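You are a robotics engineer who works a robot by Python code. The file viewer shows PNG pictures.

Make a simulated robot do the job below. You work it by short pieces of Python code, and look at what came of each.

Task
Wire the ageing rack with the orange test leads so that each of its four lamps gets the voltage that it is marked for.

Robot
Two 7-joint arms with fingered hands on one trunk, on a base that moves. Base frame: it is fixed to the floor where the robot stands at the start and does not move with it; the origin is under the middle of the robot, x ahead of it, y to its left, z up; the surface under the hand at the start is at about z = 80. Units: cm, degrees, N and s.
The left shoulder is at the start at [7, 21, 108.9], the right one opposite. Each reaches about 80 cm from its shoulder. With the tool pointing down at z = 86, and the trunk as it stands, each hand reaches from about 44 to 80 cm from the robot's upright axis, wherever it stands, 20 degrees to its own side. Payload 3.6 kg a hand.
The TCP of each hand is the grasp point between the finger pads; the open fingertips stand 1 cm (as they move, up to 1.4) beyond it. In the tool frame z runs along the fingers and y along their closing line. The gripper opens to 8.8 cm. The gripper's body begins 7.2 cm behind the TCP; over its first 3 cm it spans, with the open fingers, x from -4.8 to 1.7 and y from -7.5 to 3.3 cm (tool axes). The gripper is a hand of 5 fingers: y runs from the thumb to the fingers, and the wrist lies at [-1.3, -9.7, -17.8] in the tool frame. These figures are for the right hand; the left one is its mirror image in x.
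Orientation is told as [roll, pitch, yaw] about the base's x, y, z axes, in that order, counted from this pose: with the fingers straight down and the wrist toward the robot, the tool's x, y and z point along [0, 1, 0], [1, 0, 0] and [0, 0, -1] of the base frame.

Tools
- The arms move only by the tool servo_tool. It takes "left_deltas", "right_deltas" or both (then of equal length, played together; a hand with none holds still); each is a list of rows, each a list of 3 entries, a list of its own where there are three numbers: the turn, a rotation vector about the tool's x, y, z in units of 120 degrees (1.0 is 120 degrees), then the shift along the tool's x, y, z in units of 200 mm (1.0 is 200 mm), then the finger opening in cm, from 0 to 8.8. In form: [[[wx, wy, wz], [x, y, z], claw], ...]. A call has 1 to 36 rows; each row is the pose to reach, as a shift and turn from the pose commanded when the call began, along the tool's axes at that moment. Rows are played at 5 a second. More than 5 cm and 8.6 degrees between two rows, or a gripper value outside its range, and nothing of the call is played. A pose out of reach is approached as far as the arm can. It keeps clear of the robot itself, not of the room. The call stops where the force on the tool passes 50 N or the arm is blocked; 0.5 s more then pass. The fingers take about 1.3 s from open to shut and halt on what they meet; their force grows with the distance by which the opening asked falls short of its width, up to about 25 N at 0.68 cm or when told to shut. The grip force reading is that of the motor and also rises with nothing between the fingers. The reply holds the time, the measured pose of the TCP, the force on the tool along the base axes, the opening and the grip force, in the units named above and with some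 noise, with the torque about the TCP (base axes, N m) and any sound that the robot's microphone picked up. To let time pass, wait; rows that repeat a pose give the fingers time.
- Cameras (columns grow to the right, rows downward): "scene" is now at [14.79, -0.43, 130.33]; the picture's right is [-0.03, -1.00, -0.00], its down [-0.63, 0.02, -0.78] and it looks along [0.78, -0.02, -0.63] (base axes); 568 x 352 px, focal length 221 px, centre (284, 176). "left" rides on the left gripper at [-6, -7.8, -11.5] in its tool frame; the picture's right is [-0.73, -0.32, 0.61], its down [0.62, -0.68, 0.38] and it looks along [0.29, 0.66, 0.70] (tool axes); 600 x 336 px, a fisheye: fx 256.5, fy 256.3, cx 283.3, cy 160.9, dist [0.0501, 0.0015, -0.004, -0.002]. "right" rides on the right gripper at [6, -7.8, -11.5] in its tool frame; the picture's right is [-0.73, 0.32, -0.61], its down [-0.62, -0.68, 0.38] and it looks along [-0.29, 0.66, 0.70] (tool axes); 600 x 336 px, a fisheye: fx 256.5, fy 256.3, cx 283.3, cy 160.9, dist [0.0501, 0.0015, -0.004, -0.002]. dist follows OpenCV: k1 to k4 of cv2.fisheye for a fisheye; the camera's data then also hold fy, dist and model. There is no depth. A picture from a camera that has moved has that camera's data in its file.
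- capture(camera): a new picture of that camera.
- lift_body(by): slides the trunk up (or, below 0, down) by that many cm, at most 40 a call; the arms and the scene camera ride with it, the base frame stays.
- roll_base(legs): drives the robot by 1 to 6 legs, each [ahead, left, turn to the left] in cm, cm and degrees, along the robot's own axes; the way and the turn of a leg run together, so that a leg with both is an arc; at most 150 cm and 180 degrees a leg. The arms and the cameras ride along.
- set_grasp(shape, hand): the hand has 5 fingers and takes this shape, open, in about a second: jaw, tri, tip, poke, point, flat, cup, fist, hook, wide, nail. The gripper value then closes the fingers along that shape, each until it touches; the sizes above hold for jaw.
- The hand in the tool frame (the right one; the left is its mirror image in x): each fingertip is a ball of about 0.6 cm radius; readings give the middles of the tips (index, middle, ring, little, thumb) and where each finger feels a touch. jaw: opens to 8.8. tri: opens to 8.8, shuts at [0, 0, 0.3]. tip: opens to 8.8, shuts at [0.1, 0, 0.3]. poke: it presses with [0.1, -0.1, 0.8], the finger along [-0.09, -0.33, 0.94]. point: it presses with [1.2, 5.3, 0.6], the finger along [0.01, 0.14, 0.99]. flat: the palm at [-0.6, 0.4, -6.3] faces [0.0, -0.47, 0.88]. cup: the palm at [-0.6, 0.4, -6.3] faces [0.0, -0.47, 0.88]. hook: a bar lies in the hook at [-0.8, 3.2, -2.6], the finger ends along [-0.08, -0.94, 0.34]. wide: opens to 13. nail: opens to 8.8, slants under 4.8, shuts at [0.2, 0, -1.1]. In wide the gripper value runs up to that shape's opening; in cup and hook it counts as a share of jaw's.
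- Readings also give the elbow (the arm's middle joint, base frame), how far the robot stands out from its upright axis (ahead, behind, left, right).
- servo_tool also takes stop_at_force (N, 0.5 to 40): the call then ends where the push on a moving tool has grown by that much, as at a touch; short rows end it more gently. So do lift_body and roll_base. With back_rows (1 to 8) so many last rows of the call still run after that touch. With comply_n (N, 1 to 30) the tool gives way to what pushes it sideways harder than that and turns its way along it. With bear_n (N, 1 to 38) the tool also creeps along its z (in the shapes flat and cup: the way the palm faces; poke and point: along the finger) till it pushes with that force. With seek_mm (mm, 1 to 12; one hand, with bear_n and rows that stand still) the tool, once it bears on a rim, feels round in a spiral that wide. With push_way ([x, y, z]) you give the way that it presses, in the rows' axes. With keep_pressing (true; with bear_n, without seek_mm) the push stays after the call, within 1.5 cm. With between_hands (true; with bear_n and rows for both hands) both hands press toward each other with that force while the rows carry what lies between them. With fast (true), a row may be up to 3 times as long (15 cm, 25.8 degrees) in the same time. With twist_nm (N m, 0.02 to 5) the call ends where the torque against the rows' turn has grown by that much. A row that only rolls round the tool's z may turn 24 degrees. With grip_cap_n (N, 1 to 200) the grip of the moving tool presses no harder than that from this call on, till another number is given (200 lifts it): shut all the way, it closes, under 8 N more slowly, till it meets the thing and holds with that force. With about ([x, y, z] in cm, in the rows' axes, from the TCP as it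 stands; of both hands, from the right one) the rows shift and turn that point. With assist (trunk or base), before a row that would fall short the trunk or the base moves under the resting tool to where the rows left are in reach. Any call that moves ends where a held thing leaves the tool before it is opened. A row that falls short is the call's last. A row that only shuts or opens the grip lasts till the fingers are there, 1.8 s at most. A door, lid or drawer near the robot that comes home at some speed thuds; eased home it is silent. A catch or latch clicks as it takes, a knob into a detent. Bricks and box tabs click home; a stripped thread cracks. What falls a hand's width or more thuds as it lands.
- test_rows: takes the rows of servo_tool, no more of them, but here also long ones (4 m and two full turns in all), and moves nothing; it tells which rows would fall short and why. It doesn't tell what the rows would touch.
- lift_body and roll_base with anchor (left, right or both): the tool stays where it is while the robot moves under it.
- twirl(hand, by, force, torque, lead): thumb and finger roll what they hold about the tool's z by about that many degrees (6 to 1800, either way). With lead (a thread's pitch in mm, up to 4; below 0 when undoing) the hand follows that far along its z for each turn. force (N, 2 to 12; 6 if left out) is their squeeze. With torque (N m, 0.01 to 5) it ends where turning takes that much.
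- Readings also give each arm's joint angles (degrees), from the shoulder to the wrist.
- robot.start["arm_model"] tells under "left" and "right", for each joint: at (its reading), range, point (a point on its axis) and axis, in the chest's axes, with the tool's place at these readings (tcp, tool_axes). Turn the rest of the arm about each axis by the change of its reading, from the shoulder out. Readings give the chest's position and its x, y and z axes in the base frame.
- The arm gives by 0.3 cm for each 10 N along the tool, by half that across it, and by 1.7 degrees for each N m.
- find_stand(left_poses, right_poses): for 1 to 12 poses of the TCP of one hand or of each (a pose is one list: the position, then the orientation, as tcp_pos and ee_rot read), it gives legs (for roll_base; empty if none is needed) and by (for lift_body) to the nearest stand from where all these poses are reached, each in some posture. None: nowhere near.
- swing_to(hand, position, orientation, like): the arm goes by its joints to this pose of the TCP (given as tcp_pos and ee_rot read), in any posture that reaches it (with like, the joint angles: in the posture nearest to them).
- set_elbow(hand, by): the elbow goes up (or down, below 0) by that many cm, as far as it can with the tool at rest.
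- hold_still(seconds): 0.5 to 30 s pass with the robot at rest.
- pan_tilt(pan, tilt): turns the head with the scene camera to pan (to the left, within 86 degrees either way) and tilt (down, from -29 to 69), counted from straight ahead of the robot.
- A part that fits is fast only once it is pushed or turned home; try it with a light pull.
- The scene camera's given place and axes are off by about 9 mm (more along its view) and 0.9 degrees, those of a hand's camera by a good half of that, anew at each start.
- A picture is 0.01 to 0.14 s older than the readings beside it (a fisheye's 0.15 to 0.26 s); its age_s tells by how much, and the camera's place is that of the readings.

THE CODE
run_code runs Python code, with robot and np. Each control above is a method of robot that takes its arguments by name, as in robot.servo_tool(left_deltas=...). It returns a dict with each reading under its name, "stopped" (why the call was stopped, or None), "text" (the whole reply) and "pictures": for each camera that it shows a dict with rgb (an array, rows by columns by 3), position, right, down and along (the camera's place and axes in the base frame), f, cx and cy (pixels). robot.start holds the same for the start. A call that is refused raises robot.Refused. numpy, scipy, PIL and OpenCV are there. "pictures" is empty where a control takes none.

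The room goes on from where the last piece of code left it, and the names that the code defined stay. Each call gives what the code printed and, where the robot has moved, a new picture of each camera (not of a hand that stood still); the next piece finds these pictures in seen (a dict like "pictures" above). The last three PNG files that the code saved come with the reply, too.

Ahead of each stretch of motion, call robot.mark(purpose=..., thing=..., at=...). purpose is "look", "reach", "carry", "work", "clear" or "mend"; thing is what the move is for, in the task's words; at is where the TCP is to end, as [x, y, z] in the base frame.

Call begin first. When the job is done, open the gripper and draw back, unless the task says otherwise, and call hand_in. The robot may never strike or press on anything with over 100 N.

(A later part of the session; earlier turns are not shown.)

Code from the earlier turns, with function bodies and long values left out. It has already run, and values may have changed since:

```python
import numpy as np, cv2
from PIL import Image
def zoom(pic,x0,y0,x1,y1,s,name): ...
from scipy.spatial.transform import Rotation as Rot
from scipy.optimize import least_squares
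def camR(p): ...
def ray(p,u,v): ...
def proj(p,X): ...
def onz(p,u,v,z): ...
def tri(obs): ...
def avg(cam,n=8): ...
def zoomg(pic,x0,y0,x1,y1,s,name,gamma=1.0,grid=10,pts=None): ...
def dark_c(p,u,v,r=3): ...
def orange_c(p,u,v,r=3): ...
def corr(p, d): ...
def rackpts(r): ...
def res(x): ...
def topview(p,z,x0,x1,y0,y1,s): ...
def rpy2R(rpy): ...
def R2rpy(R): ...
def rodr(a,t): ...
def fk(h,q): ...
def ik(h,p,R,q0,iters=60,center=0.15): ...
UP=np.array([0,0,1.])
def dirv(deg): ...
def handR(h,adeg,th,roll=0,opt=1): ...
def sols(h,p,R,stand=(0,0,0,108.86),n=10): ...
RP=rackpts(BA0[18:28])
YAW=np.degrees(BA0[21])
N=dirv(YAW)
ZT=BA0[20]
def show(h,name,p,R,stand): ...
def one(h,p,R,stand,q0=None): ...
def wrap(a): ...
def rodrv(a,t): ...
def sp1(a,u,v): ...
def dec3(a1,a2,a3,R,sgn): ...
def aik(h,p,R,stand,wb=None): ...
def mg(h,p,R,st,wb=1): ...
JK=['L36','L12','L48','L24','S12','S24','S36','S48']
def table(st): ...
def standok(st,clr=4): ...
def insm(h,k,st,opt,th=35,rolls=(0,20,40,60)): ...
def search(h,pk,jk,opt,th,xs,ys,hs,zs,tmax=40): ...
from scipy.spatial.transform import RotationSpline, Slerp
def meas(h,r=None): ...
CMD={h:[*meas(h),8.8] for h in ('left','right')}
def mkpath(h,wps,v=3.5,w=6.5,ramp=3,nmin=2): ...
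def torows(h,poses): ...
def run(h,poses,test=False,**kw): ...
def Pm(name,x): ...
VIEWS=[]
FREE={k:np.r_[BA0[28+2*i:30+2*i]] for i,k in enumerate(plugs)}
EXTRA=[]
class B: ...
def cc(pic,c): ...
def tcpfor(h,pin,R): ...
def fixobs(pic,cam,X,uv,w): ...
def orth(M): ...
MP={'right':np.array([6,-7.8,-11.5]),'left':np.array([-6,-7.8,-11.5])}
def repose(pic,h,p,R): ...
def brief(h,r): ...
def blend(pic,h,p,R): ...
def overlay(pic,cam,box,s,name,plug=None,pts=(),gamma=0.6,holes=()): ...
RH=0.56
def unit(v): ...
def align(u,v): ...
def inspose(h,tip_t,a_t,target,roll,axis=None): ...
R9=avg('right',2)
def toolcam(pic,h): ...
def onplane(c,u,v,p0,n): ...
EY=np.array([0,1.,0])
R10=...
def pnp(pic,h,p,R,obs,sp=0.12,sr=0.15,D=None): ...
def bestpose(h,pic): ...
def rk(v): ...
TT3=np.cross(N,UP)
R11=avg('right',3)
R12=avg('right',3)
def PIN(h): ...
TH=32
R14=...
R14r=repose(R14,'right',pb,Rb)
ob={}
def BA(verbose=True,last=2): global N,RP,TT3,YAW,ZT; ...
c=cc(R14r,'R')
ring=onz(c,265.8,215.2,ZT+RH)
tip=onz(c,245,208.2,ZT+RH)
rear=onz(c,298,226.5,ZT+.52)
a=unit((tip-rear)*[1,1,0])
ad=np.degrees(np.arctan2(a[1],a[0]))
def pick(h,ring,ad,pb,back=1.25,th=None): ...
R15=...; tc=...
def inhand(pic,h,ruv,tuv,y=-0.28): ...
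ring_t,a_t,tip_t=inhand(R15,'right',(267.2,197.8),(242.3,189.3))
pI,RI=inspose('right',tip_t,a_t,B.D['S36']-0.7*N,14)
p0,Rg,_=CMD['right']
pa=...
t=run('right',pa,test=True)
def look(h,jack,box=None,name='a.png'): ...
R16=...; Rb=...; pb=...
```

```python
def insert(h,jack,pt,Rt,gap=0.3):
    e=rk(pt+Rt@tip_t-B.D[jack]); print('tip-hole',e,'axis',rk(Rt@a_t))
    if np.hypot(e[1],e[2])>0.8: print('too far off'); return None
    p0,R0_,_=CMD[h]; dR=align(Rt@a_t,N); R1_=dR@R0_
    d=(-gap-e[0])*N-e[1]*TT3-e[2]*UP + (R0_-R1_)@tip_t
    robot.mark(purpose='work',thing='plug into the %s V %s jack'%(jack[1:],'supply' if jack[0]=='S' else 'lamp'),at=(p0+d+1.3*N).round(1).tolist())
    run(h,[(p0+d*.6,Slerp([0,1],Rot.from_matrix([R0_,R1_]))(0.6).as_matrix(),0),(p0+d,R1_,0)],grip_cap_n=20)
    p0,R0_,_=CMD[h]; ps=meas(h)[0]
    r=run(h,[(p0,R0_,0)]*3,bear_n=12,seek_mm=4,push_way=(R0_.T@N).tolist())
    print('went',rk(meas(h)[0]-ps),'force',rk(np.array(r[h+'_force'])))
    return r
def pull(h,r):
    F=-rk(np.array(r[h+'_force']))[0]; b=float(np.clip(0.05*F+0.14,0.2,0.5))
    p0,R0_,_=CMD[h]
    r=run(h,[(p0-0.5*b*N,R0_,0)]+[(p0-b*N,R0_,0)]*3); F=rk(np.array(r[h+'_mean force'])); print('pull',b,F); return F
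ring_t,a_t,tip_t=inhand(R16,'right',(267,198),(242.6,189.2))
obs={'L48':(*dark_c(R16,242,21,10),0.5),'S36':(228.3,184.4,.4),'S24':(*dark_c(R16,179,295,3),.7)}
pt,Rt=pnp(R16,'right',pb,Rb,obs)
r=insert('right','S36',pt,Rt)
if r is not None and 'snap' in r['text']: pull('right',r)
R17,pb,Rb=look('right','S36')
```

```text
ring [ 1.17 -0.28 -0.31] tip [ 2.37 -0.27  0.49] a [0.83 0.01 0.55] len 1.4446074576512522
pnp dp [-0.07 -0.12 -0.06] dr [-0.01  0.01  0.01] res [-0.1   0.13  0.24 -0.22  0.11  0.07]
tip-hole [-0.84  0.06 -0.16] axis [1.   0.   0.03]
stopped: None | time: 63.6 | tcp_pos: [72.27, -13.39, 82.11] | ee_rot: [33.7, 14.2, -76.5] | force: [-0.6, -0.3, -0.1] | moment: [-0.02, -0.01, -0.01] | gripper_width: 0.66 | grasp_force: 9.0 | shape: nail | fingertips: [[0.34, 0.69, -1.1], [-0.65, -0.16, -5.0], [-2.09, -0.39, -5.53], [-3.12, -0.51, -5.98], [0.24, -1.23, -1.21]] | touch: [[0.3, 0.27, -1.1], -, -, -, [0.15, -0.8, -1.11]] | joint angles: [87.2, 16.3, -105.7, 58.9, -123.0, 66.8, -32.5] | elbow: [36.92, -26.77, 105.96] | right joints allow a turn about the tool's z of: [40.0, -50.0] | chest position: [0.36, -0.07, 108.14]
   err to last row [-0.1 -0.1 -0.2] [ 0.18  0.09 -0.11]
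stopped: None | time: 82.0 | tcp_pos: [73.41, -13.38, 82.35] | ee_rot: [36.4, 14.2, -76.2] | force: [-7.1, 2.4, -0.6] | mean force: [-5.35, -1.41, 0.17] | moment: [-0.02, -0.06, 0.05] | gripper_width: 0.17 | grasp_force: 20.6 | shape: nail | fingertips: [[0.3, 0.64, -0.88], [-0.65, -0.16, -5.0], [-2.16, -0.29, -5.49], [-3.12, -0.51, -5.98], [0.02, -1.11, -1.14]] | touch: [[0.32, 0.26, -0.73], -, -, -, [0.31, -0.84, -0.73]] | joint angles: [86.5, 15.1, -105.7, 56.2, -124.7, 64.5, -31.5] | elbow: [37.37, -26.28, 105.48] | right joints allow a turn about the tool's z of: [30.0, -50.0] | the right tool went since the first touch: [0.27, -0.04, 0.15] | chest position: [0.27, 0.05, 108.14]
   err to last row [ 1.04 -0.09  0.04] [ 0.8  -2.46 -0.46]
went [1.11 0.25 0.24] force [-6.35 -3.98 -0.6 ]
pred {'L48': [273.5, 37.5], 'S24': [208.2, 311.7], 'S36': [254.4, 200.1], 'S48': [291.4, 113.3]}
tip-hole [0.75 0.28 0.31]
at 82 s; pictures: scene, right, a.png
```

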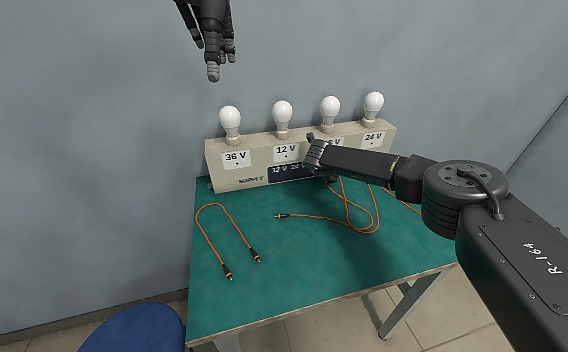

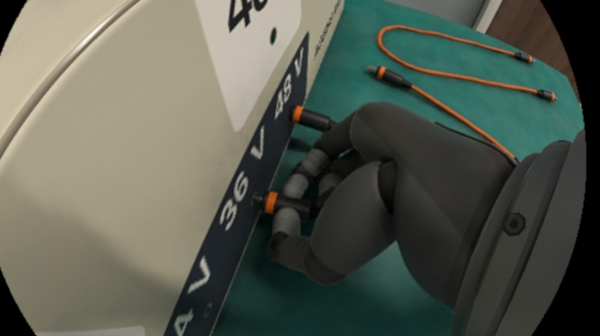

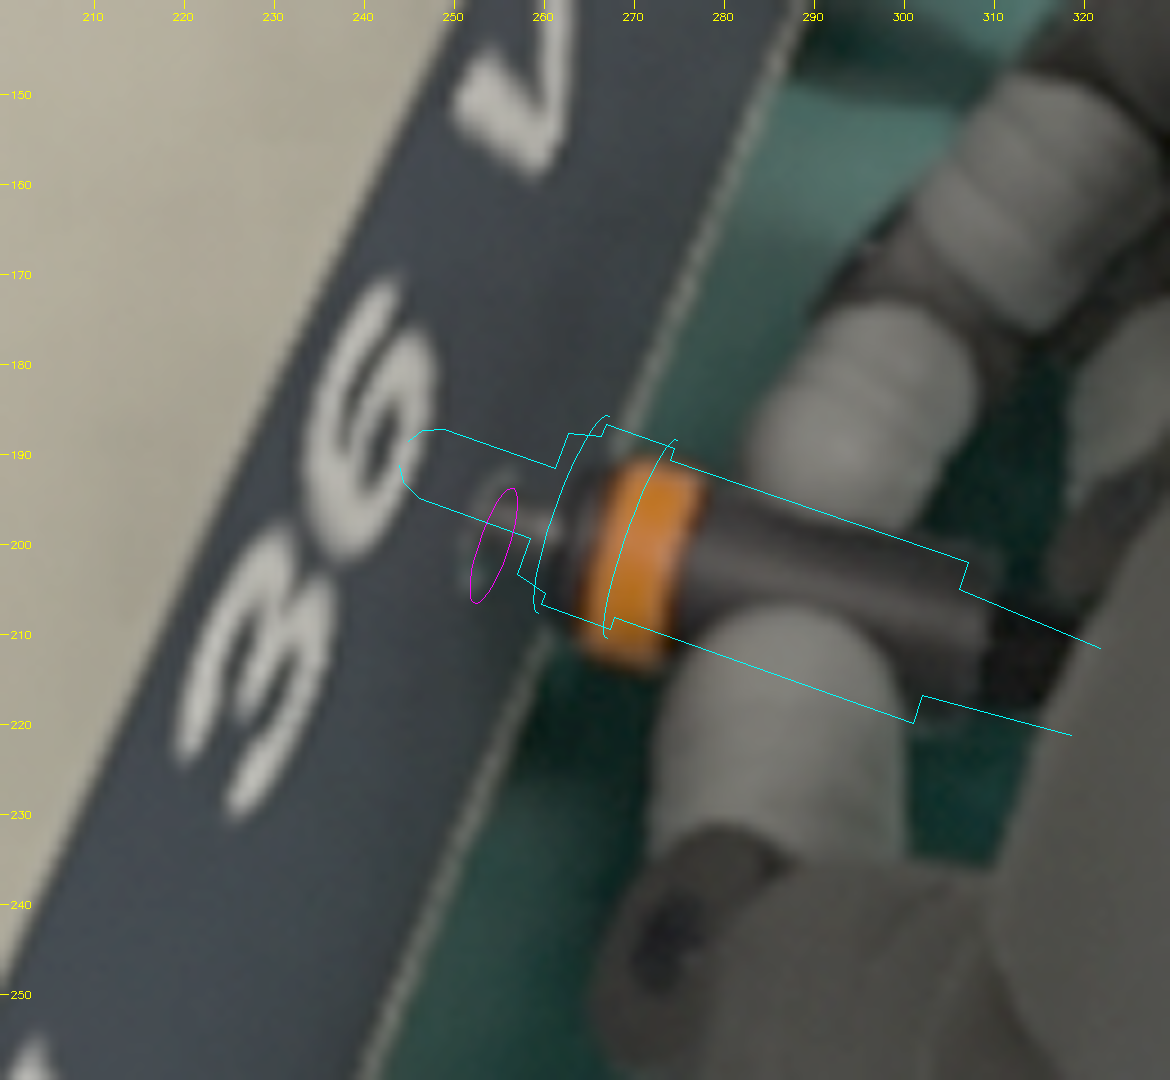

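```python
obs={'L48':(*dark_c(R17,273,36,10),0.5),'S36':(254,198.5,.8),'S24':(*dark_c(R17,208,310,3),.7)}
pt,Rt=pnp(R17,'right',pb,Rb,obs)
pinch_t=ring_t-1.1*a_t; e=rk(pt+Rt@pinch_t-B.D['S36']); print(pinch_t,e)
p0,R0_,_=CMD['right']; d=-e[1]*TT3-e[2]*UP
ps=meas('right')[0]
r=run('right',[(p0+d*.5,R0_,0)]+[(p0+d,R0_,0)]*9,bear_n=14,push_way=(R0_.T@N).tolist())
print('went',rk(meas('right')[0]-ps),'force',rk(np.array(r['right_force'])))
R18,pb,Rb=look('right','S36')
```

```text
pnp dp [-0.06  0.07 -0.02] dr [ 0.04 -0.03 -0.06] res [ 0.28  0.17  0.19 -0.13 -0.63  0.16]
[ 0.25 -0.29 -0.92] [-1.81  0.17  0.17]
stopped: None | time: 84.1 | tcp_pos: [73.52, -13.29, 82.29] | ee_rot: [36.5, 14.2, -76.4] | force: [-12.8, 0.4, 1.1] | mean force: [-11.88, 0.29, 1.41] | moment: [0.01, -0.1, 0.03] | gripper_width: 0.23 | grasp_force: 19.6 | shape: nail | fingertips: [[0.3, 0.64, -0.88], [-0.65, -0.16, -5.0], [-2.16, -0.29, -5.49], [-3.12, -0.51, -5.98], [-0.09, -1.14, -1.2]] | touch: [[0.15, 0.28, -0.83], -, -, -, [0.14, -0.79, -0.83]] | joint angles: [86.2, 14.4, -105.6, 54.6, -124.5, 64.1, -32.1] | elbow: [37.35, -25.7, 105.14] | right joints allow a turn about the tool's z of: [30.0, -50.0] | chest position: [0.08, -0.04, 108.07]
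   err to last row [ 0.15 -0.07  0.11] [ 0.02 -0.09 -0.22]
went [ 0.13 -0.06 -0.06] force [-12.36  -3.35   1.1 ]
pred {'L48': [276.5, 35.5], 'S24': [210.7, 313.3], 'S36': [256.8, 200.2], 'S48': [293.5, 112.6]}
tip-hole [0.91 0.28 0.2 ]
at 84 s; pictures: scene, a.png
```

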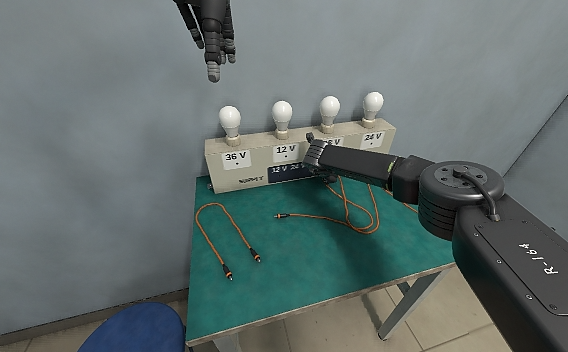

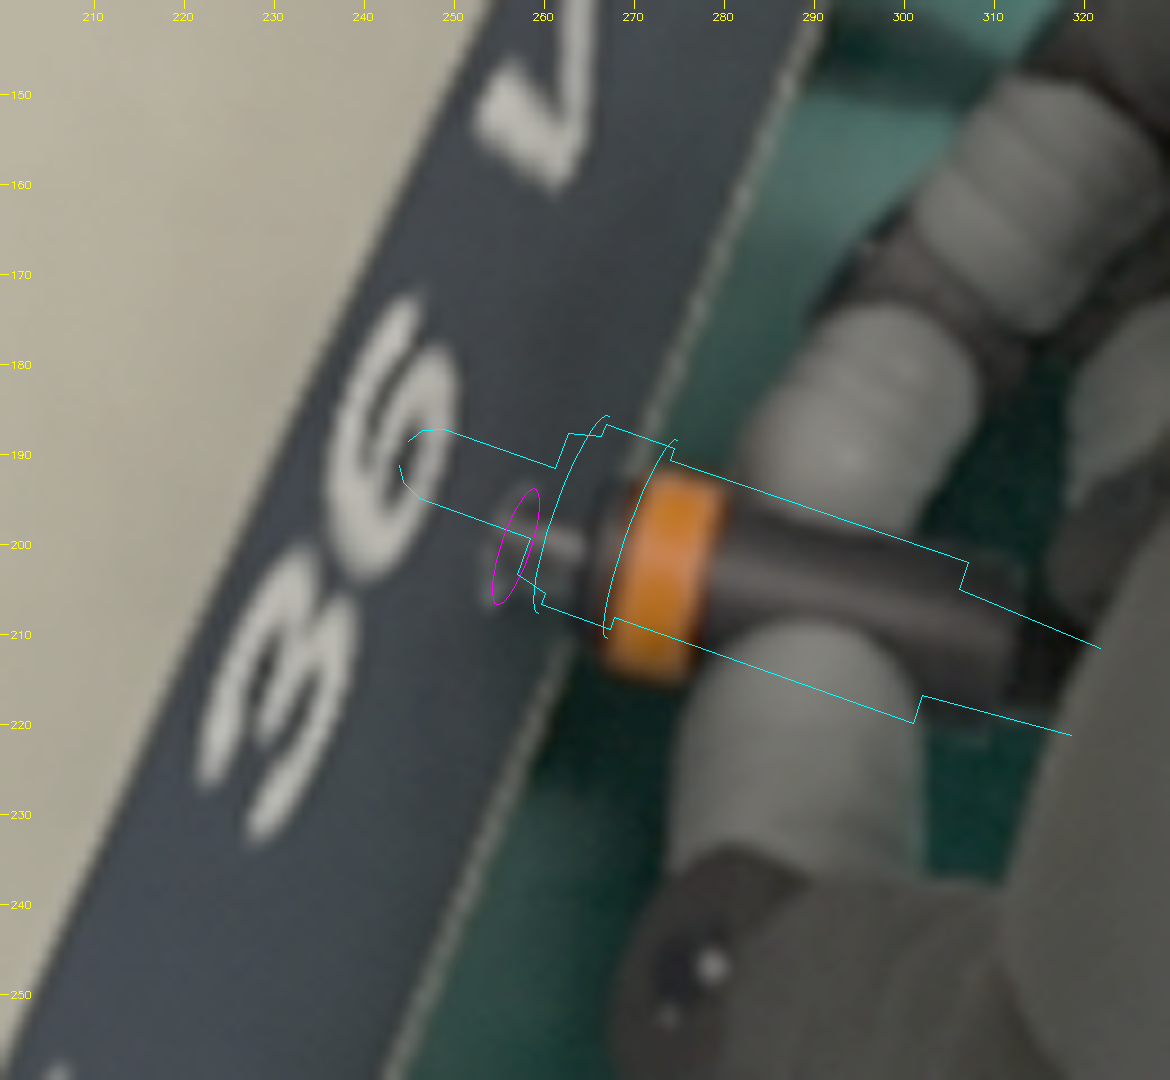

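```python
robot.mark(purpose='mend',thing='plug cocked in the 36 V supply jack',at=(CMD['right'][0]-0.3*TT3+0.4*N).round(1).tolist())
p0,R0_,_=CMD['right']; d=-0.33*TT3-0.05*UP-0.3*N
ps=meas('right')[0]
r=run('right',[(p0+d*.5,R0_,0)]+[(p0+d,R0_,0)]*4)
print('went',rk(meas('right')[0]-ps),'force',rk(np.array(r['right_mean force'])))
R19,pb,Rb=look('right','S36')
L19=avg('left',4); zoomg(L19,360,60,480,160,9,'b.png',0.5,10)
```

```text
stopped: None | time: 85.2 | tcp_pos: [73.45, -13.17, 82.25] | ee_rot: [36.5, 14.2, -76.5] | force: [-4.7, -3.3, 2.2] | mean force: [-5.84, -2.85, 2.36] | moment: [0.01, -0.05, -0.01] | gripper_width: 0.25 | grasp_force: 20.0 | shape: nail | fingertips: [[0.3, 0.64, -0.88], [-0.65, -0.16, -5.0], [-2.16, -0.29, -5.49], [-3.12, -0.51, -5.98], [-0.08, -1.1, -1.27]] | touch: [[0.34, 0.29, -0.79], -, -, -, [0.27, -0.78, -0.85]] | joint angles: [86.3, 14.5, -105.7, 55.4, -124.8, 64.5, -31.3] | elbow: [37.28, -26.11, 105.08] | right joints allow a turn about the tool's z of: [30.0, -50.0] | chest position: [0.3, -0.12, 108.11]
   err to last row [ 0.3  -0.13  0.01] [-0.  -0.  -0.1]
went [-0.04 -0.13 -0.04] force [-6.34  1.42  2.36]
pred {'L48': [274.7, 31.3], 'S24': [209.5, 308.1], 'S36': [255.6, 195.5], 'S48': [292.1, 109.2]}
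tip-hole [0.75 0.06 0.16]
at 85 s; pictures: scene, a.png, b.png
```

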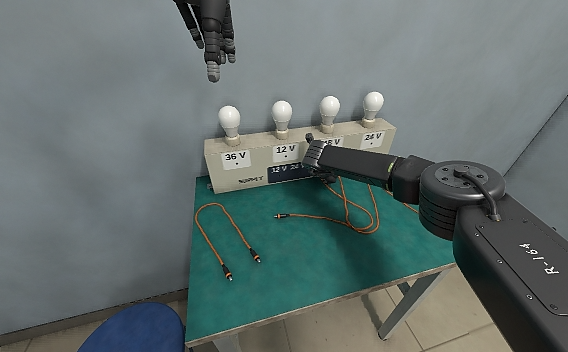

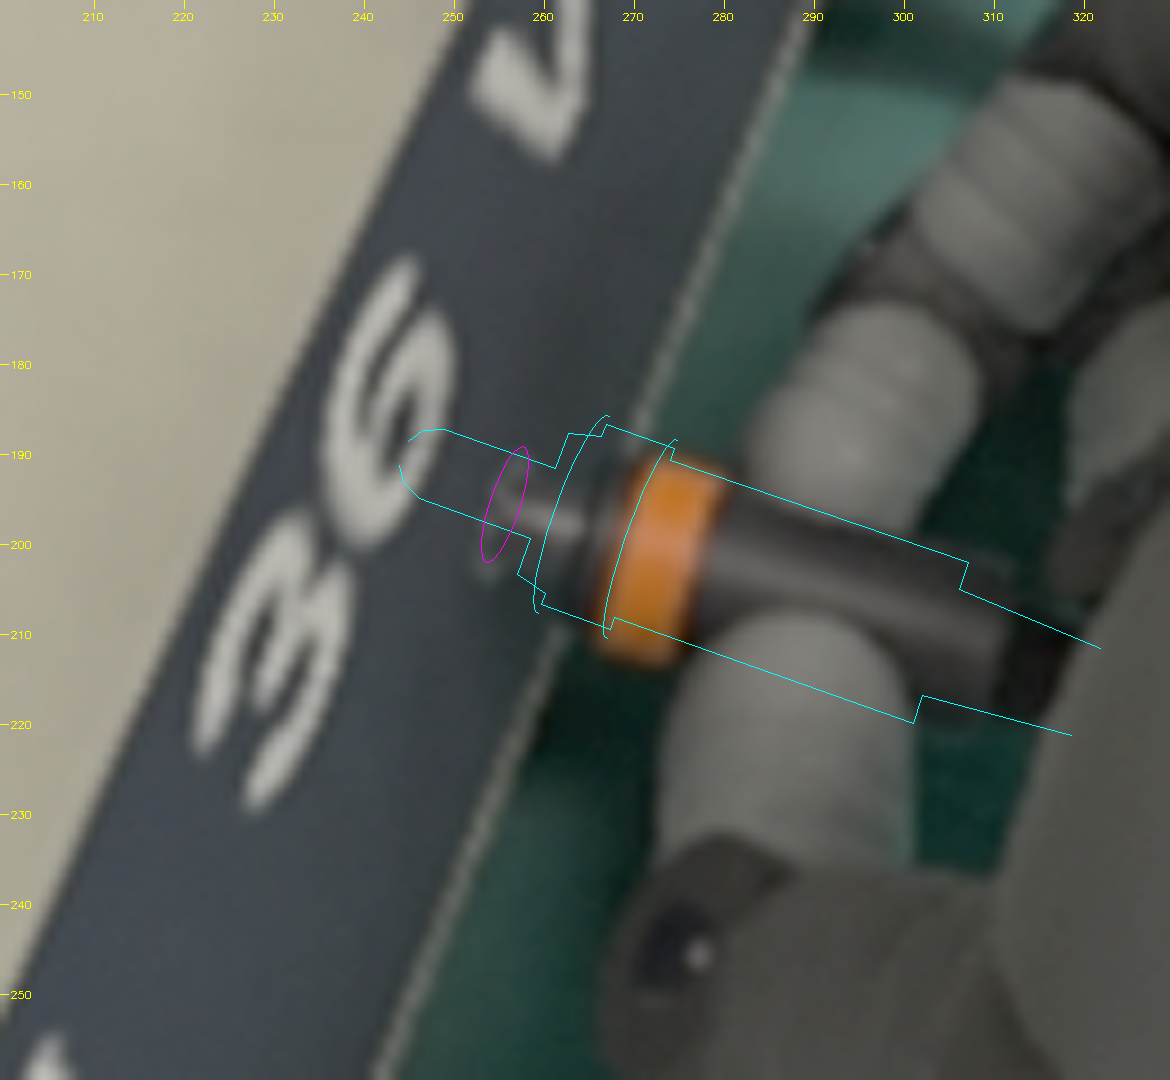

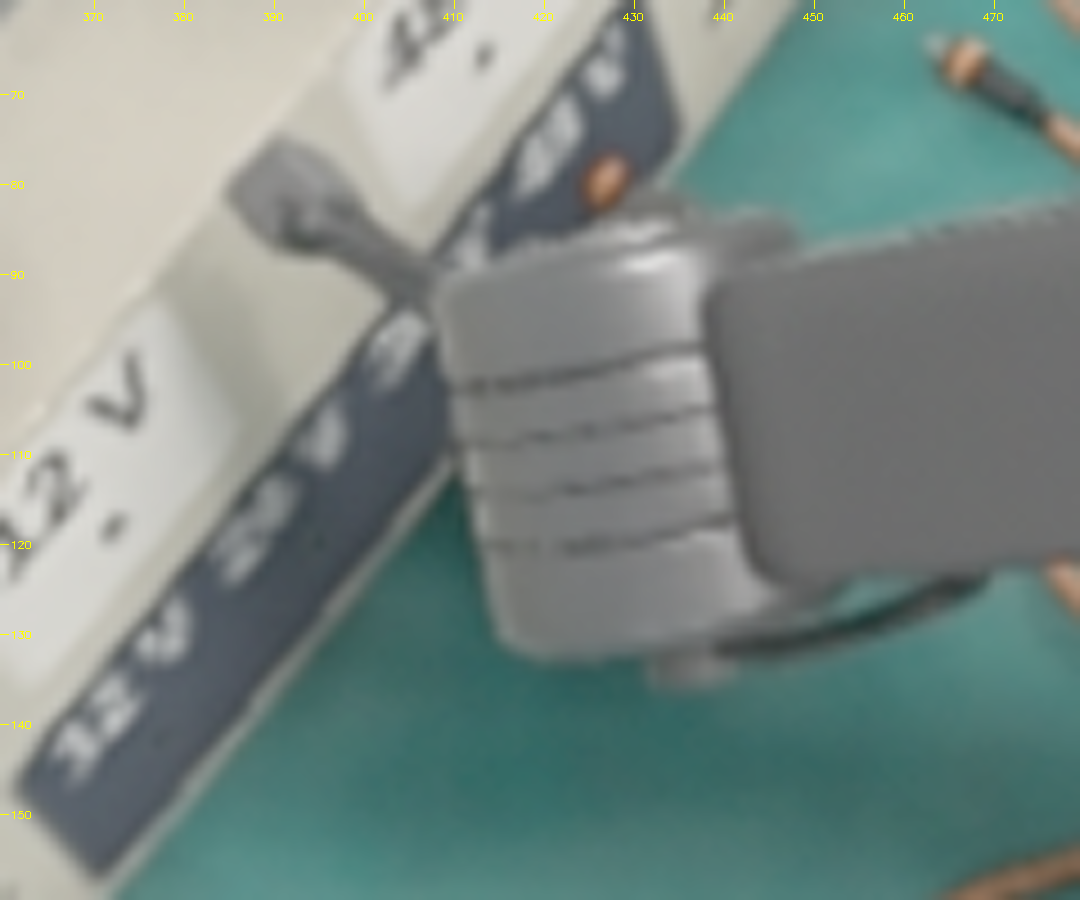

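```python
p0,R0_,_=CMD['right']; piv=p0+R0_@(ring_t+0.9*a_t)
def about(p0,R0_,piv,axis,deg,d=np.zeros(3)):
    Q=rodr(axis,np.radians(deg)); return piv+Q@(p0-piv)+d,Q@R0_
print((rodr(TT3,np.radians(-4))@N))
rows=[(*about(p0,R0_,piv,TT3,-4*u,u*(0.05*TT3-0.08*N)),0) for u in (0.35,0.7,1,1,1,1)]
ps=meas('right')[0]
r=run('right',rows)
F=rk(np.array(r['right_mean force'])); print('went',rk(meas('right')[0]-ps),'force',F)
if np.hypot(F[1],F[2])<1.8:
    p0,R0_,_=CMD['right']; ps=meas('right')[0]
    robot.mark(purpose='work',thing='plug into the 36 V supply jack',at=(p0+0.6*N).round(1).tolist())
    r=run('right',[(p0,R0_,0)]*8,bear_n=16,push_way=(R0_.T@N).tolist())
    print('went',rk(meas('right')[0]-ps),'force',rk(np.array(r['right_force'])))
R20,pb,Rb=look('right','S36')
```

```text
[ 0.97  0.23 -0.07]
stopped: None | time: 86.5 | tcp_pos: [73.28, -13.14, 82.22] | ee_rot: [32.6, 14.4, -77.2] | force: [-2.8, -1.3, 0.1] | mean force: [-2.94, -1.71, -0.31] | moment: [0.01, -0.03, 0.04] | gripper_width: 0.25 | grasp_force: 20.2 | shape: nail | fingertips: [[0.3, 0.64, -0.88], [-0.65, -0.16, -5.0], [-2.16, -0.29, -5.49], [-3.12, -0.51, -5.98], [0.02, -1.13, -1.29]] | touch: [[0.35, 0.28, -0.82], -, -, -, [0.16, -0.76, -1.01]] | joint angles: [86.4, 12.9, -104.7, 51.9, -121.0, 66.5, -36.8] | elbow: [37.75, -25.02, 105.59] | right joints allow a turn about the tool's z of: [20.0, -60.0] | chest position: [0.24, -0.06, 108.1]
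   err to last row [ 0.26 -0.02 -0.14] [ 0.26 -0.17  0.16]
went [-0.16 -0.07 -0.03] force [-3.26  0.98 -0.31]
stopped: None | time: 88.5 | tcp_pos: [73.6, -13.1, 82.21] | ee_rot: [32.6, 14.3, -77.3] | force: [-12.9, -3.7, 0.0] | mean force: [-10.55, -3.0, -0.41] | moment: [0.01, -0.08, -0.04] | gripper_width: 0.25 | grasp_force: 20.3 | shape: nail | fingertips: [[0.3, 0.64, -0.88], [-0.65, -0.16, -5.0], [-2.16, -0.29, -5.49], [-3.12, -0.51, -5.98], [-0.06, -1.14, -1.22]] | touch: [[0.31, 0.23, -0.82], -, -, -, [0.11, -0.78, -0.92]] | joint angles: [86.1, 11.8, -104.4, 49.4, -120.5, 66.0, -38.1] | elbow: [37.34, -24.41, 105.33] | right joints allow a turn about the tool's z of: [20.0, -60.0] | chest position: [0.04, -0.06, 108.17]
   err to last row [ 0.58  0.02 -0.15] [ 0.17 -0.19  0.06]
went [ 0.32  0.04 -0.01] force [-13.41   0.61   0.  ]
pred {'L48': [293.3, 35.0], 'S24': [214.1, 312.1], 'S36': [260.3, 198.3], 'S48': [296.5, 110.8]}
tip-hole [1.08 0.14 0.04]
at 88 s; pictures: scene, right, a.png
```

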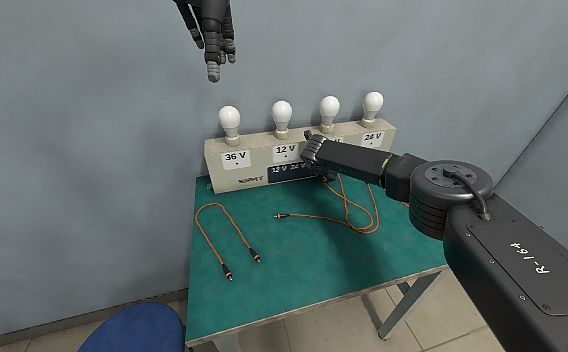

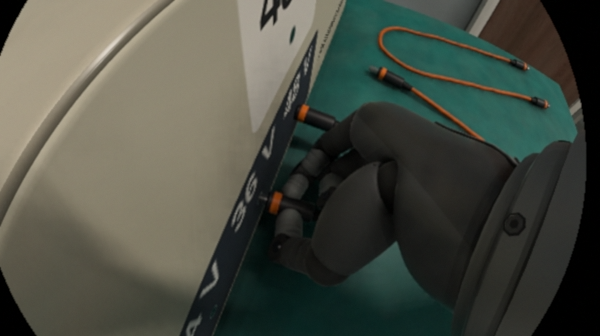

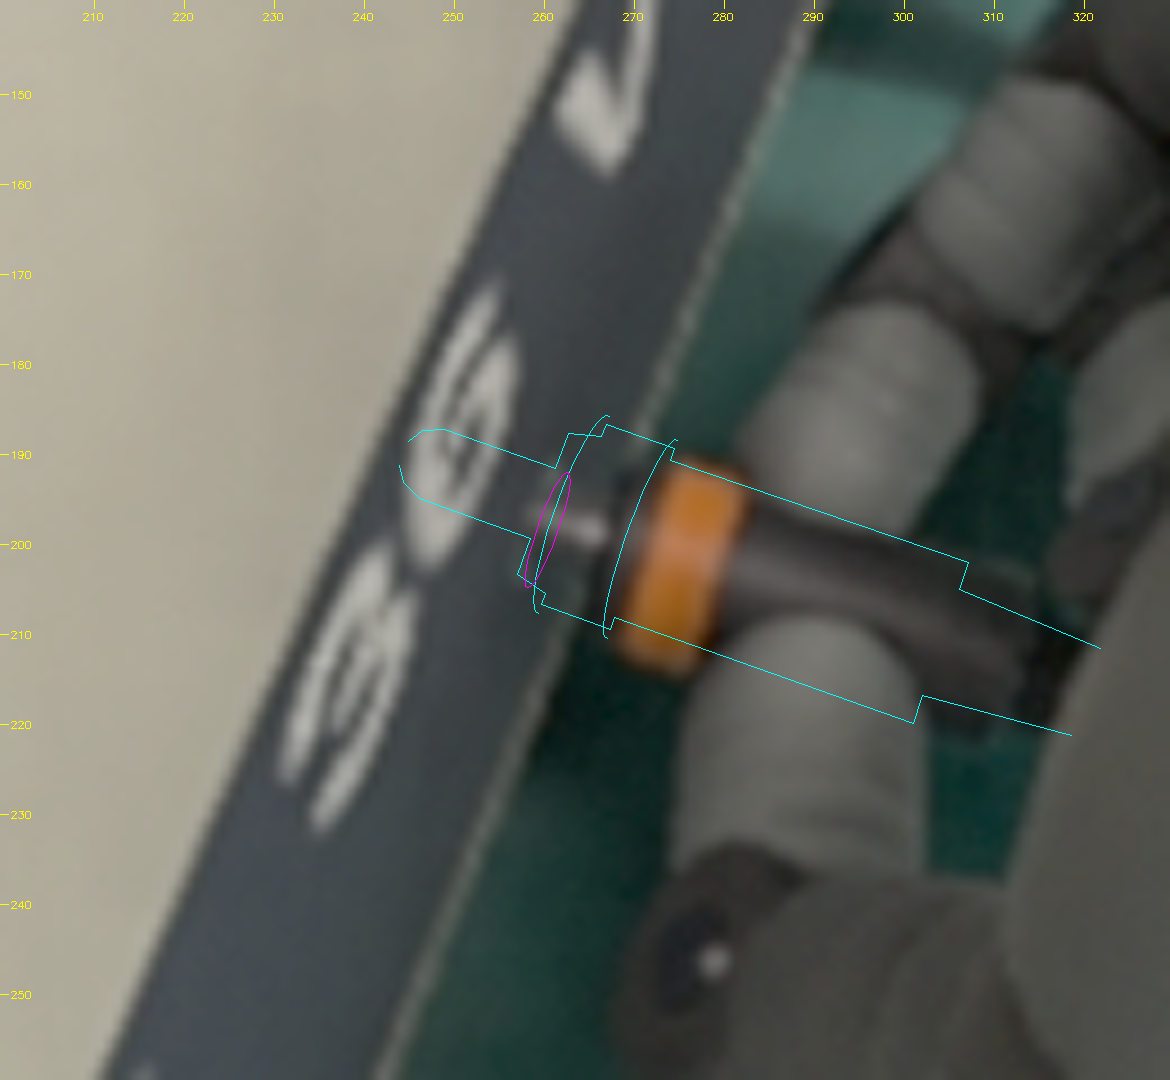

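```python
from scipy.ndimage import gaussian_filter
def rays(c,U,V):
    x=(U-c['cx'])/c['f']; y=(V-c['cy'])/c['fy']; td=np.hypot(x,y)+1e-12; k=c['dist']; th=td.copy()
    for i in range(6): th=th-(th*(1+k[0]*th**2+k[1]*th**4+k[2]*th**6+k[3]*th**8)-td)/(1+3*k[0]*th**2+5*k[1]*th**4)
    return np.stack([np.sin(th)*x/td,np.sin(th)*y/td,np.cos(th)],-1)@camR(c)
def ringfit(pic,c,c0,a0,rad=0.585,hl=0.215,fixdepth=True,W=None,name=None,occl=None):
    o=np.array(c['position']); uv=proj(c,c0); dist=np.linalg.norm(c0-o); W=W or int(265*0.62/dist+5)
    x0,y0=int(round(uv[0]))-W,int(round(uv[1]))-W; n=2*W+1; SS=3
    g=np.arange(n*SS)/SS-0.5+0.5/SS; U,V=np.meshgrid(x0+g,y0+g); Dn=rays(c,U,V)
    img=pic['f32'][y0:y0+n,x0:x0+n]; obs=np.clip(img[...,0]-np.maximum(img[...,1]*0.5+img[...,2]*0.5,0),0,None)
    v=unit(c0-o); e=unit(np.cross(a0,v)); f=np.cross(e,a0); f*=-np.sign(f@v); e2=np.cross(v,e); pix=dist/262/SS
    def render(x):
        cen=c0+x[0]*e+x[1]*e2+(0 if fixdepth else x[4])*v; a=unit(a0+x[2]*e+x[3]*f); r_=rad+(x[4] if fixdepth else 0); h_=hl+x[5]
        oc=o-cen; dp=Dn-(Dn@a)[...,None]*a; op=oc-(oc@a)*a; A=(dp*dp).sum(-1); b=dp@op; tm=-b/A
        rho=np.linalg.norm(op+tm[...,None]*dp,axis=-1); t=tm-np.sqrt(np.clip(r_**2-rho**2,0,None)/A)
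        s=oc@a+t*(Dn@a); lat=(oc+t[...,None]*Dn)@e/r_
        t2=tm-np.sqrt(np.clip(0.5**2-rho**2,0,None)/A); s2=oc@a+t2*(Dn@a)
        m=np.clip((r_-rho)/pix+.5,0,1)*np.clip((h_-np.minimum(s,s2))/pix+.5,0,1)*np.clip((h_+np.maximum(s,s2))/pix+.5,0,1)
        lat=np.clip(lat,-1,1)
        return [gaussian_filter(m*lat**k,abs(x[6])*SS).reshape(n,SS,n,SS).mean((1,3)) for k in range(5)],cen,a,r_,h_
    def res(x,ret=False):
        Bs,cen,a,r_,h_=render(x); A=np.stack([b.ravel() for b in Bs],1); co=np.linalg.lstsq(A,obs.ravel(),rcond=None)[0]
        if ret: return (A@co).reshape(n,n),cen,a,r_,h_
        return A@co-obs.ravel()
    s=least_squares(res,[0,0,0,0,0,0,1.0],diff_step=None,x_scale=[.02,.02,.02,.02,.02,.02,.1],loss='soft_l1',f_scale=6)
    mod,cen,a,r_,h_=res(s.x,True)
    if name: Image.fromarray(cv2.resize(np.clip(np.hstack([obs,mod,128+3*(obs-mod)]),0,255).astype(np.uint8),None,fx=8,fy=8,interpolation=cv2.INTER_NEAREST)).save(name)
    return cen,a,dict(r=round(r_,3),hl=round(h_,3),blur=round(abs(s.x[6]),2),rms=round(float(np.sqrt(np.mean(s.fun**2))),1))
def pitch_t(a): return np.degrees(np.arctan2(a[2],abs(a[0]))).round(1),np.degrees(np.arcsin(a[1])).round(1)
tc=toolcam(R20,'right')
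for nm,pic,uv in (('R9 table',R9,(267.2,197)),('R10',R10,(267,199)),('R11',R11,(267,199)),('R12 seated',R12,(270.5,200)),('R15 table',R15,(267,198)),('R16',R16,(267,198)),('R17',R17,(271,202)),('R18',R18,(273,203)),('R19',R19,(273,202)),('R20',R20,(275,202.4))):
    c0=onplane(tc,*uv,ring_t,unit([-0.53,0,0.85]))
    cen,a,inf=ringfit(pic,tc,c0,unit([.85,0,.53]),name='a.png'); print(nm,cen,a,pitch_t(a),inf,proj(tc,cen))
p,R=pb,Rb; print(rk(R@a))
c=cc(repose(R20,'right',pb,Rb),'R'); cen2,a2,inf=ringfit(R20,c,onplane(c,304,113,B.D['S48'],UP),N,name='b.png'); print('S48',rk(cen2-B.D['S48']),rk(a2),inf)
```

```text
R9 table [ 1.17 -0.21 -0.31] [ 0.86 -0.01  0.52] (np.float64(31.1), np.float64(-0.5)) {'r': np.float64(0.555), 'hl': np.float64(0.212), 'blur': np.float64(1.32), 'rms': 1.8} [267.48 196.97]
R10 [ 1.16 -0.31 -0.33] [ 0.86 -0.04  0.51] (np.float64(30.5), np.float64(-2.4)) {'r': np.float64(0.56), 'hl': np.float64(0.211), 'blur': np.float64(1.36), 'rms': 2.1} [267.21 198.49]
R11 [ 1.14 -0.34 -0.32] [ 0.86 -0.05  0.51] (np.float64(30.6), np.float64(-2.6)) {'r': np.float64(0.624), 'hl': np.float64(0.208), 'blur': np.float64(1.35), 'rms': 2.1} [267.16 199.15]
R12 seated [ 0.98 -0.32 -0.43] [ 0.82 -0.04  0.57] (np.float64(34.5), np.float64(-2.6)) {'r': np.float64(0.614), 'hl': np.float64(0.198), 'blur': np.float64(1.41), 'rms': 1.9} [270.62 200.05]
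R15 table [ 1.14 -0.27 -0.33] [ 0.87 -0.05  0.5 ] (np.float64(29.9), np.float64(-3.0)) {'r': np.float64(0.559), 'hl': np.float64(0.215), 'blur': np.float64(1.34), 'rms': 2.8} [267.61 197.95]
R16 [ 1.15 -0.29 -0.31] [ 0.88 -0.06  0.47] (np.float64(27.9), np.float64(-3.7)) {'r': np.float64(0.569), 'hl': np.float64(0.213), 'blur': np.float64(1.36), 'rms': 2.3} [267.24 198.24]
R17 [ 0.91 -0.44 -0.46] [ 0.83 -0.09  0.55] (np.float64(33.7), np.float64(-5.4)) {'r': np.float64(0.556), 'hl': np.float64(0.207), 'blur': np.float64(1.37), 'rms': 2.2} [271.07 202.24]
R18 [ 0.79 -0.46 -0.53] [ 0.84 -0.12  0.53] (np.float64(32.2), np.float64(-7.2)) {'r': np.float64(0.56), 'hl': np.float64(0.209), 'blur': np.float64(1.39), 'rms': 2.0} [273.45 203.58]
R19 [ 0.85 -0.39 -0.51] [ 0.85 -0.09  0.52] (np.float64(31.4), np.float64(-5.0)) {'r': np.float64(0.559), 'hl': np.float64(0.208), 'blur': np.float64(1.39), 'rms': 2.2} [272.88 201.98]
R20 [ 0.72 -0.37 -0.58] [ 0.86 -0.07  0.5 ] (np.float64(30.3), np.float64(-4.2)) {'r': np.float64(0.57), 'hl': np.float64(0.209), 'blur': np.float64(1.4), 'rms': 2.0} [275.43 202.7 ]
[ 1.   -0.05  0.06]
S48 [-0.44 -0.07 -0.05] [1.   0.02 0.06] {'r': np.float64(0.577), 'hl': np.float64(0.211), 'blur': np.float64(1.36), 'rms': 2.0}
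at 88 s; pictures: a.png, b.png
```

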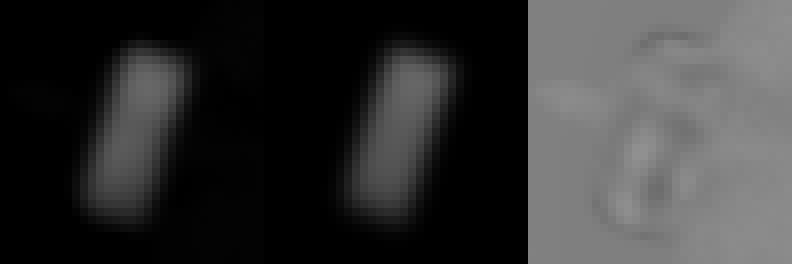

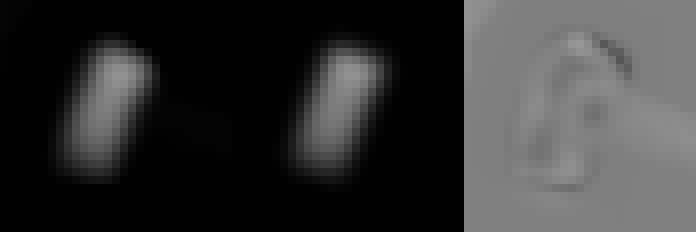

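```python
print('camera to top edge',rk(pb+Rb@MP['right']-(B.D['S36']*[1,1,0]+[0,0,B.D['TL'][2]])))
CMD['right'][:2]=[pb,Rb]
p0,R0_,_=CMD['right']; piv=B.D['S36'].copy()
rows=[]
for u in (0,0.25,0.5,0.75,1,1,1,1,1,1,1,1):
    p_,R_=about(p0,R0_,piv,TT3,-2.0*u); p_,R_=about(p_,R_,piv,UP,-2.5*u); rows.append((p_,R_,0))
ps=meas('right')[0]
r=run('right',rows,bear_n=20,push_way=(R0_.T@N).tolist(),grip_cap_n=25)
print('went',rk(meas('right')[0]-ps),'force',rk(np.array(r['right_force'])))
R21,pb,Rb=look('right','S36')
```

```text
camera to top edge [-2.24 -4.22  1.84]
stopped: None | time: 91.3 | tcp_pos: [74.14, -12.84, 82.36] | ee_rot: [30.3, 14.3, -80.5] | force: [-18.4, -3.5, -0.3] | mean force: [-15.3, -3.08, 0.68] | moment: [0.08, -0.18, 0.01] | gripper_width: 0.25 | grasp_force: 24.8 | shape: nail | fingertips: [[0.3, 0.64, -0.88], [-0.65, -0.16, -5.0], [-2.16, -0.29, -5.49], [-3.12, -0.51, -5.98], [-0.17, -1.13, -1.25]] | touch: [[0.22, 0.29, -0.67], -, -, -, [0.03, -0.69, -0.76]] | joint angles: [85.3, 6.7, -103.4, 39.6, -117.7, 67.6, -42.3] | elbow: [37.56, -21.97, 104.84] | right joints allow a turn about the tool's z of: [10.0, -70.0] | chest position: [-0.13, -0.03, 108.17] | heard: snap
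   err to last row [0.6  0.29 0.1 ] [ 0.    0.16 -0.19]
went [ 0.59 -0.13  0.15] force [-18.71  -0.85  -0.3 ]
pred {'L48': [310.6, 39.3], 'S24': [232.5, 316.6], 'S36': [271.6, 200.5], 'S48': [301.5, 111.6]}
tip-hole [1.68 0.09 0.08]
at 91 s; pictures: scene, right, a.png
```

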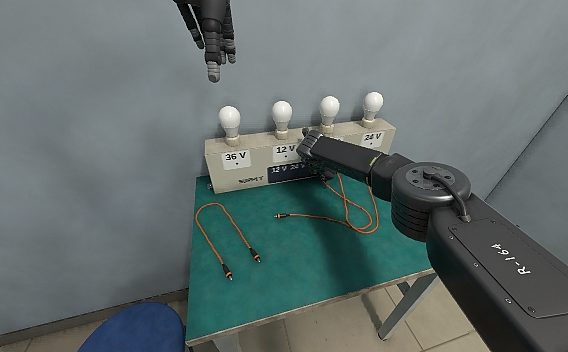

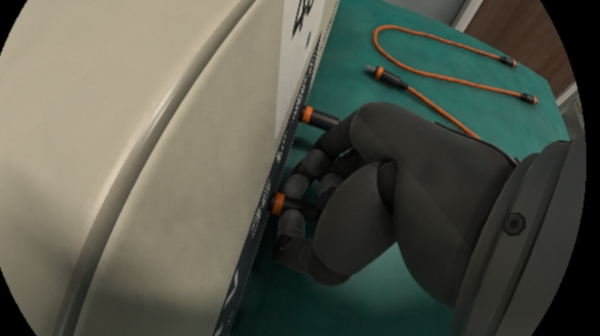

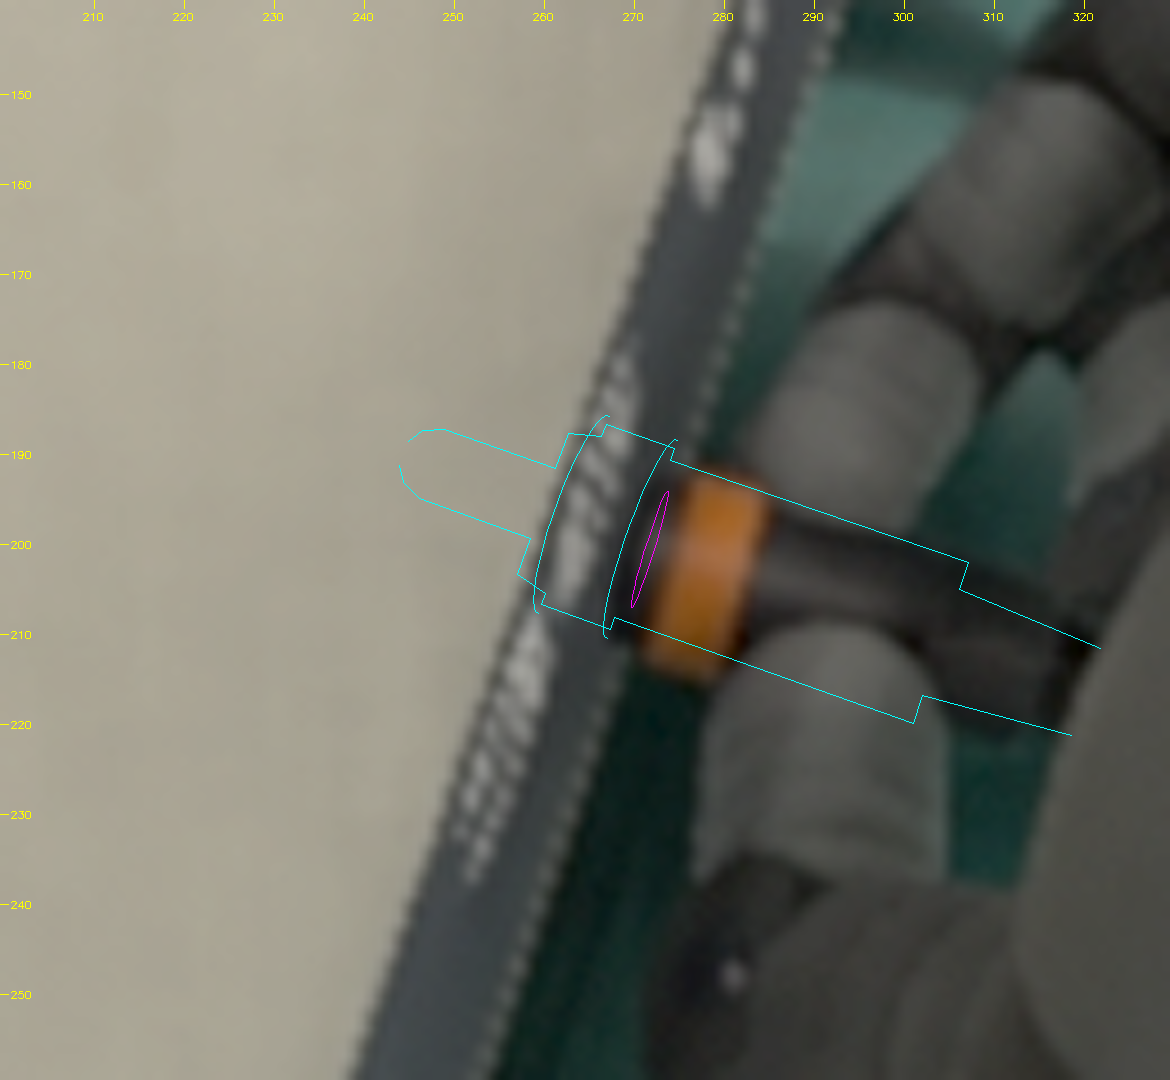

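```python
def lying(pic,c,ruv,buv,name=None):
    # ring pixel and a pixel on the axis at the rear (cable start)
    c0=onz(c,*ruv,ZT+RH); b=onz(c,*buv,ZT+.48); a0=unit((c0-b)*[1,1,0])
    cen,a,inf=ringfit(pic,c,c0,a0,rad=0.565); cen=onz(c,*proj(c,cen),ZT+RH)
    print('ring',cen,'dir by rear',np.degrees(np.arctan2(*(cen-b)[[1,0]])).round(1),'by ring',np.degrees(np.arctan2(a[1],a[0])).round(1),'len',np.linalg.norm(cen-b).round(2),inf)
    return cen,np.degrees(np.arctan2(*(cen-b)[[1,0]]))
c=cc(repose(R21,'right',pb,Rb),'R')
C2,adC=lying(R21,c,(380,73),(404,84.5))
overlay(R21,c,(350,45,430,105),10,'a.png',(C2,dirv(adC)))
p0,R0_,_=CMD['right']
r=run('right',[(p0-0.35*N,R0_,0),(p0-0.7*N,R0_,0)]+[(p0-0.95*N,R0_,0)]*3); print(rk(np.array(r['right_mean force'])))
R22=avg('right',1); zoomg(R22,200,140,330,260,6,'b.png',0.6)
S22=avg('scene',3); Image.fromarray(topview(cc(S22,'S'),ZT+.3,30,90,-55,25,13)).save('c.png')
```

```text
ring [ 72.81 -29.31  80.61] dir by rear 5.2 by ring 1.0 len 2.68 {'r': np.float64(0.477), 'hl': np.float64(0.228), 'blur': np.float64(1.17), 'rms': 2.1}
stopped: None | time: 92.3 | tcp_pos: [73.8, -12.89, 82.26] | ee_rot: [30.5, 14.2, -80.3] | force: [4.4, 0.0, 1.8] | mean force: [2.31, -0.26, 2.13] | moment: [-0.02, 0.03, -0.01] | gripper_width: 0.2 | grasp_force: 24.9 | shape: nail | fingertips: [[0.3, 0.55, -1.0], [-0.65, -0.16, -5.0], [-2.16, -0.29, -5.49], [-3.12, -0.51, -5.98], [-0.04, -1.08, -1.15]] | touch: [[0.3, 0.26, -0.78], -, -, -, [0.23, -0.87, -0.9]] | joint angles: [86.0, 9.1, -103.8, 44.6, -118.5, 68.5, -39.7] | elbow: [37.77, -22.99, 105.17] | right joints allow a turn about the tool's z of: [10.0, -70.0] | chest position: [0.28, -0.03, 108.13]
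   err to last row [ 0.58  0.17 -0.1 ] [-0.07 -0.21  0.15]
[2.19 0.79 2.13]
at 92 s; pictures: scene, a.png, b.png, c.png
```

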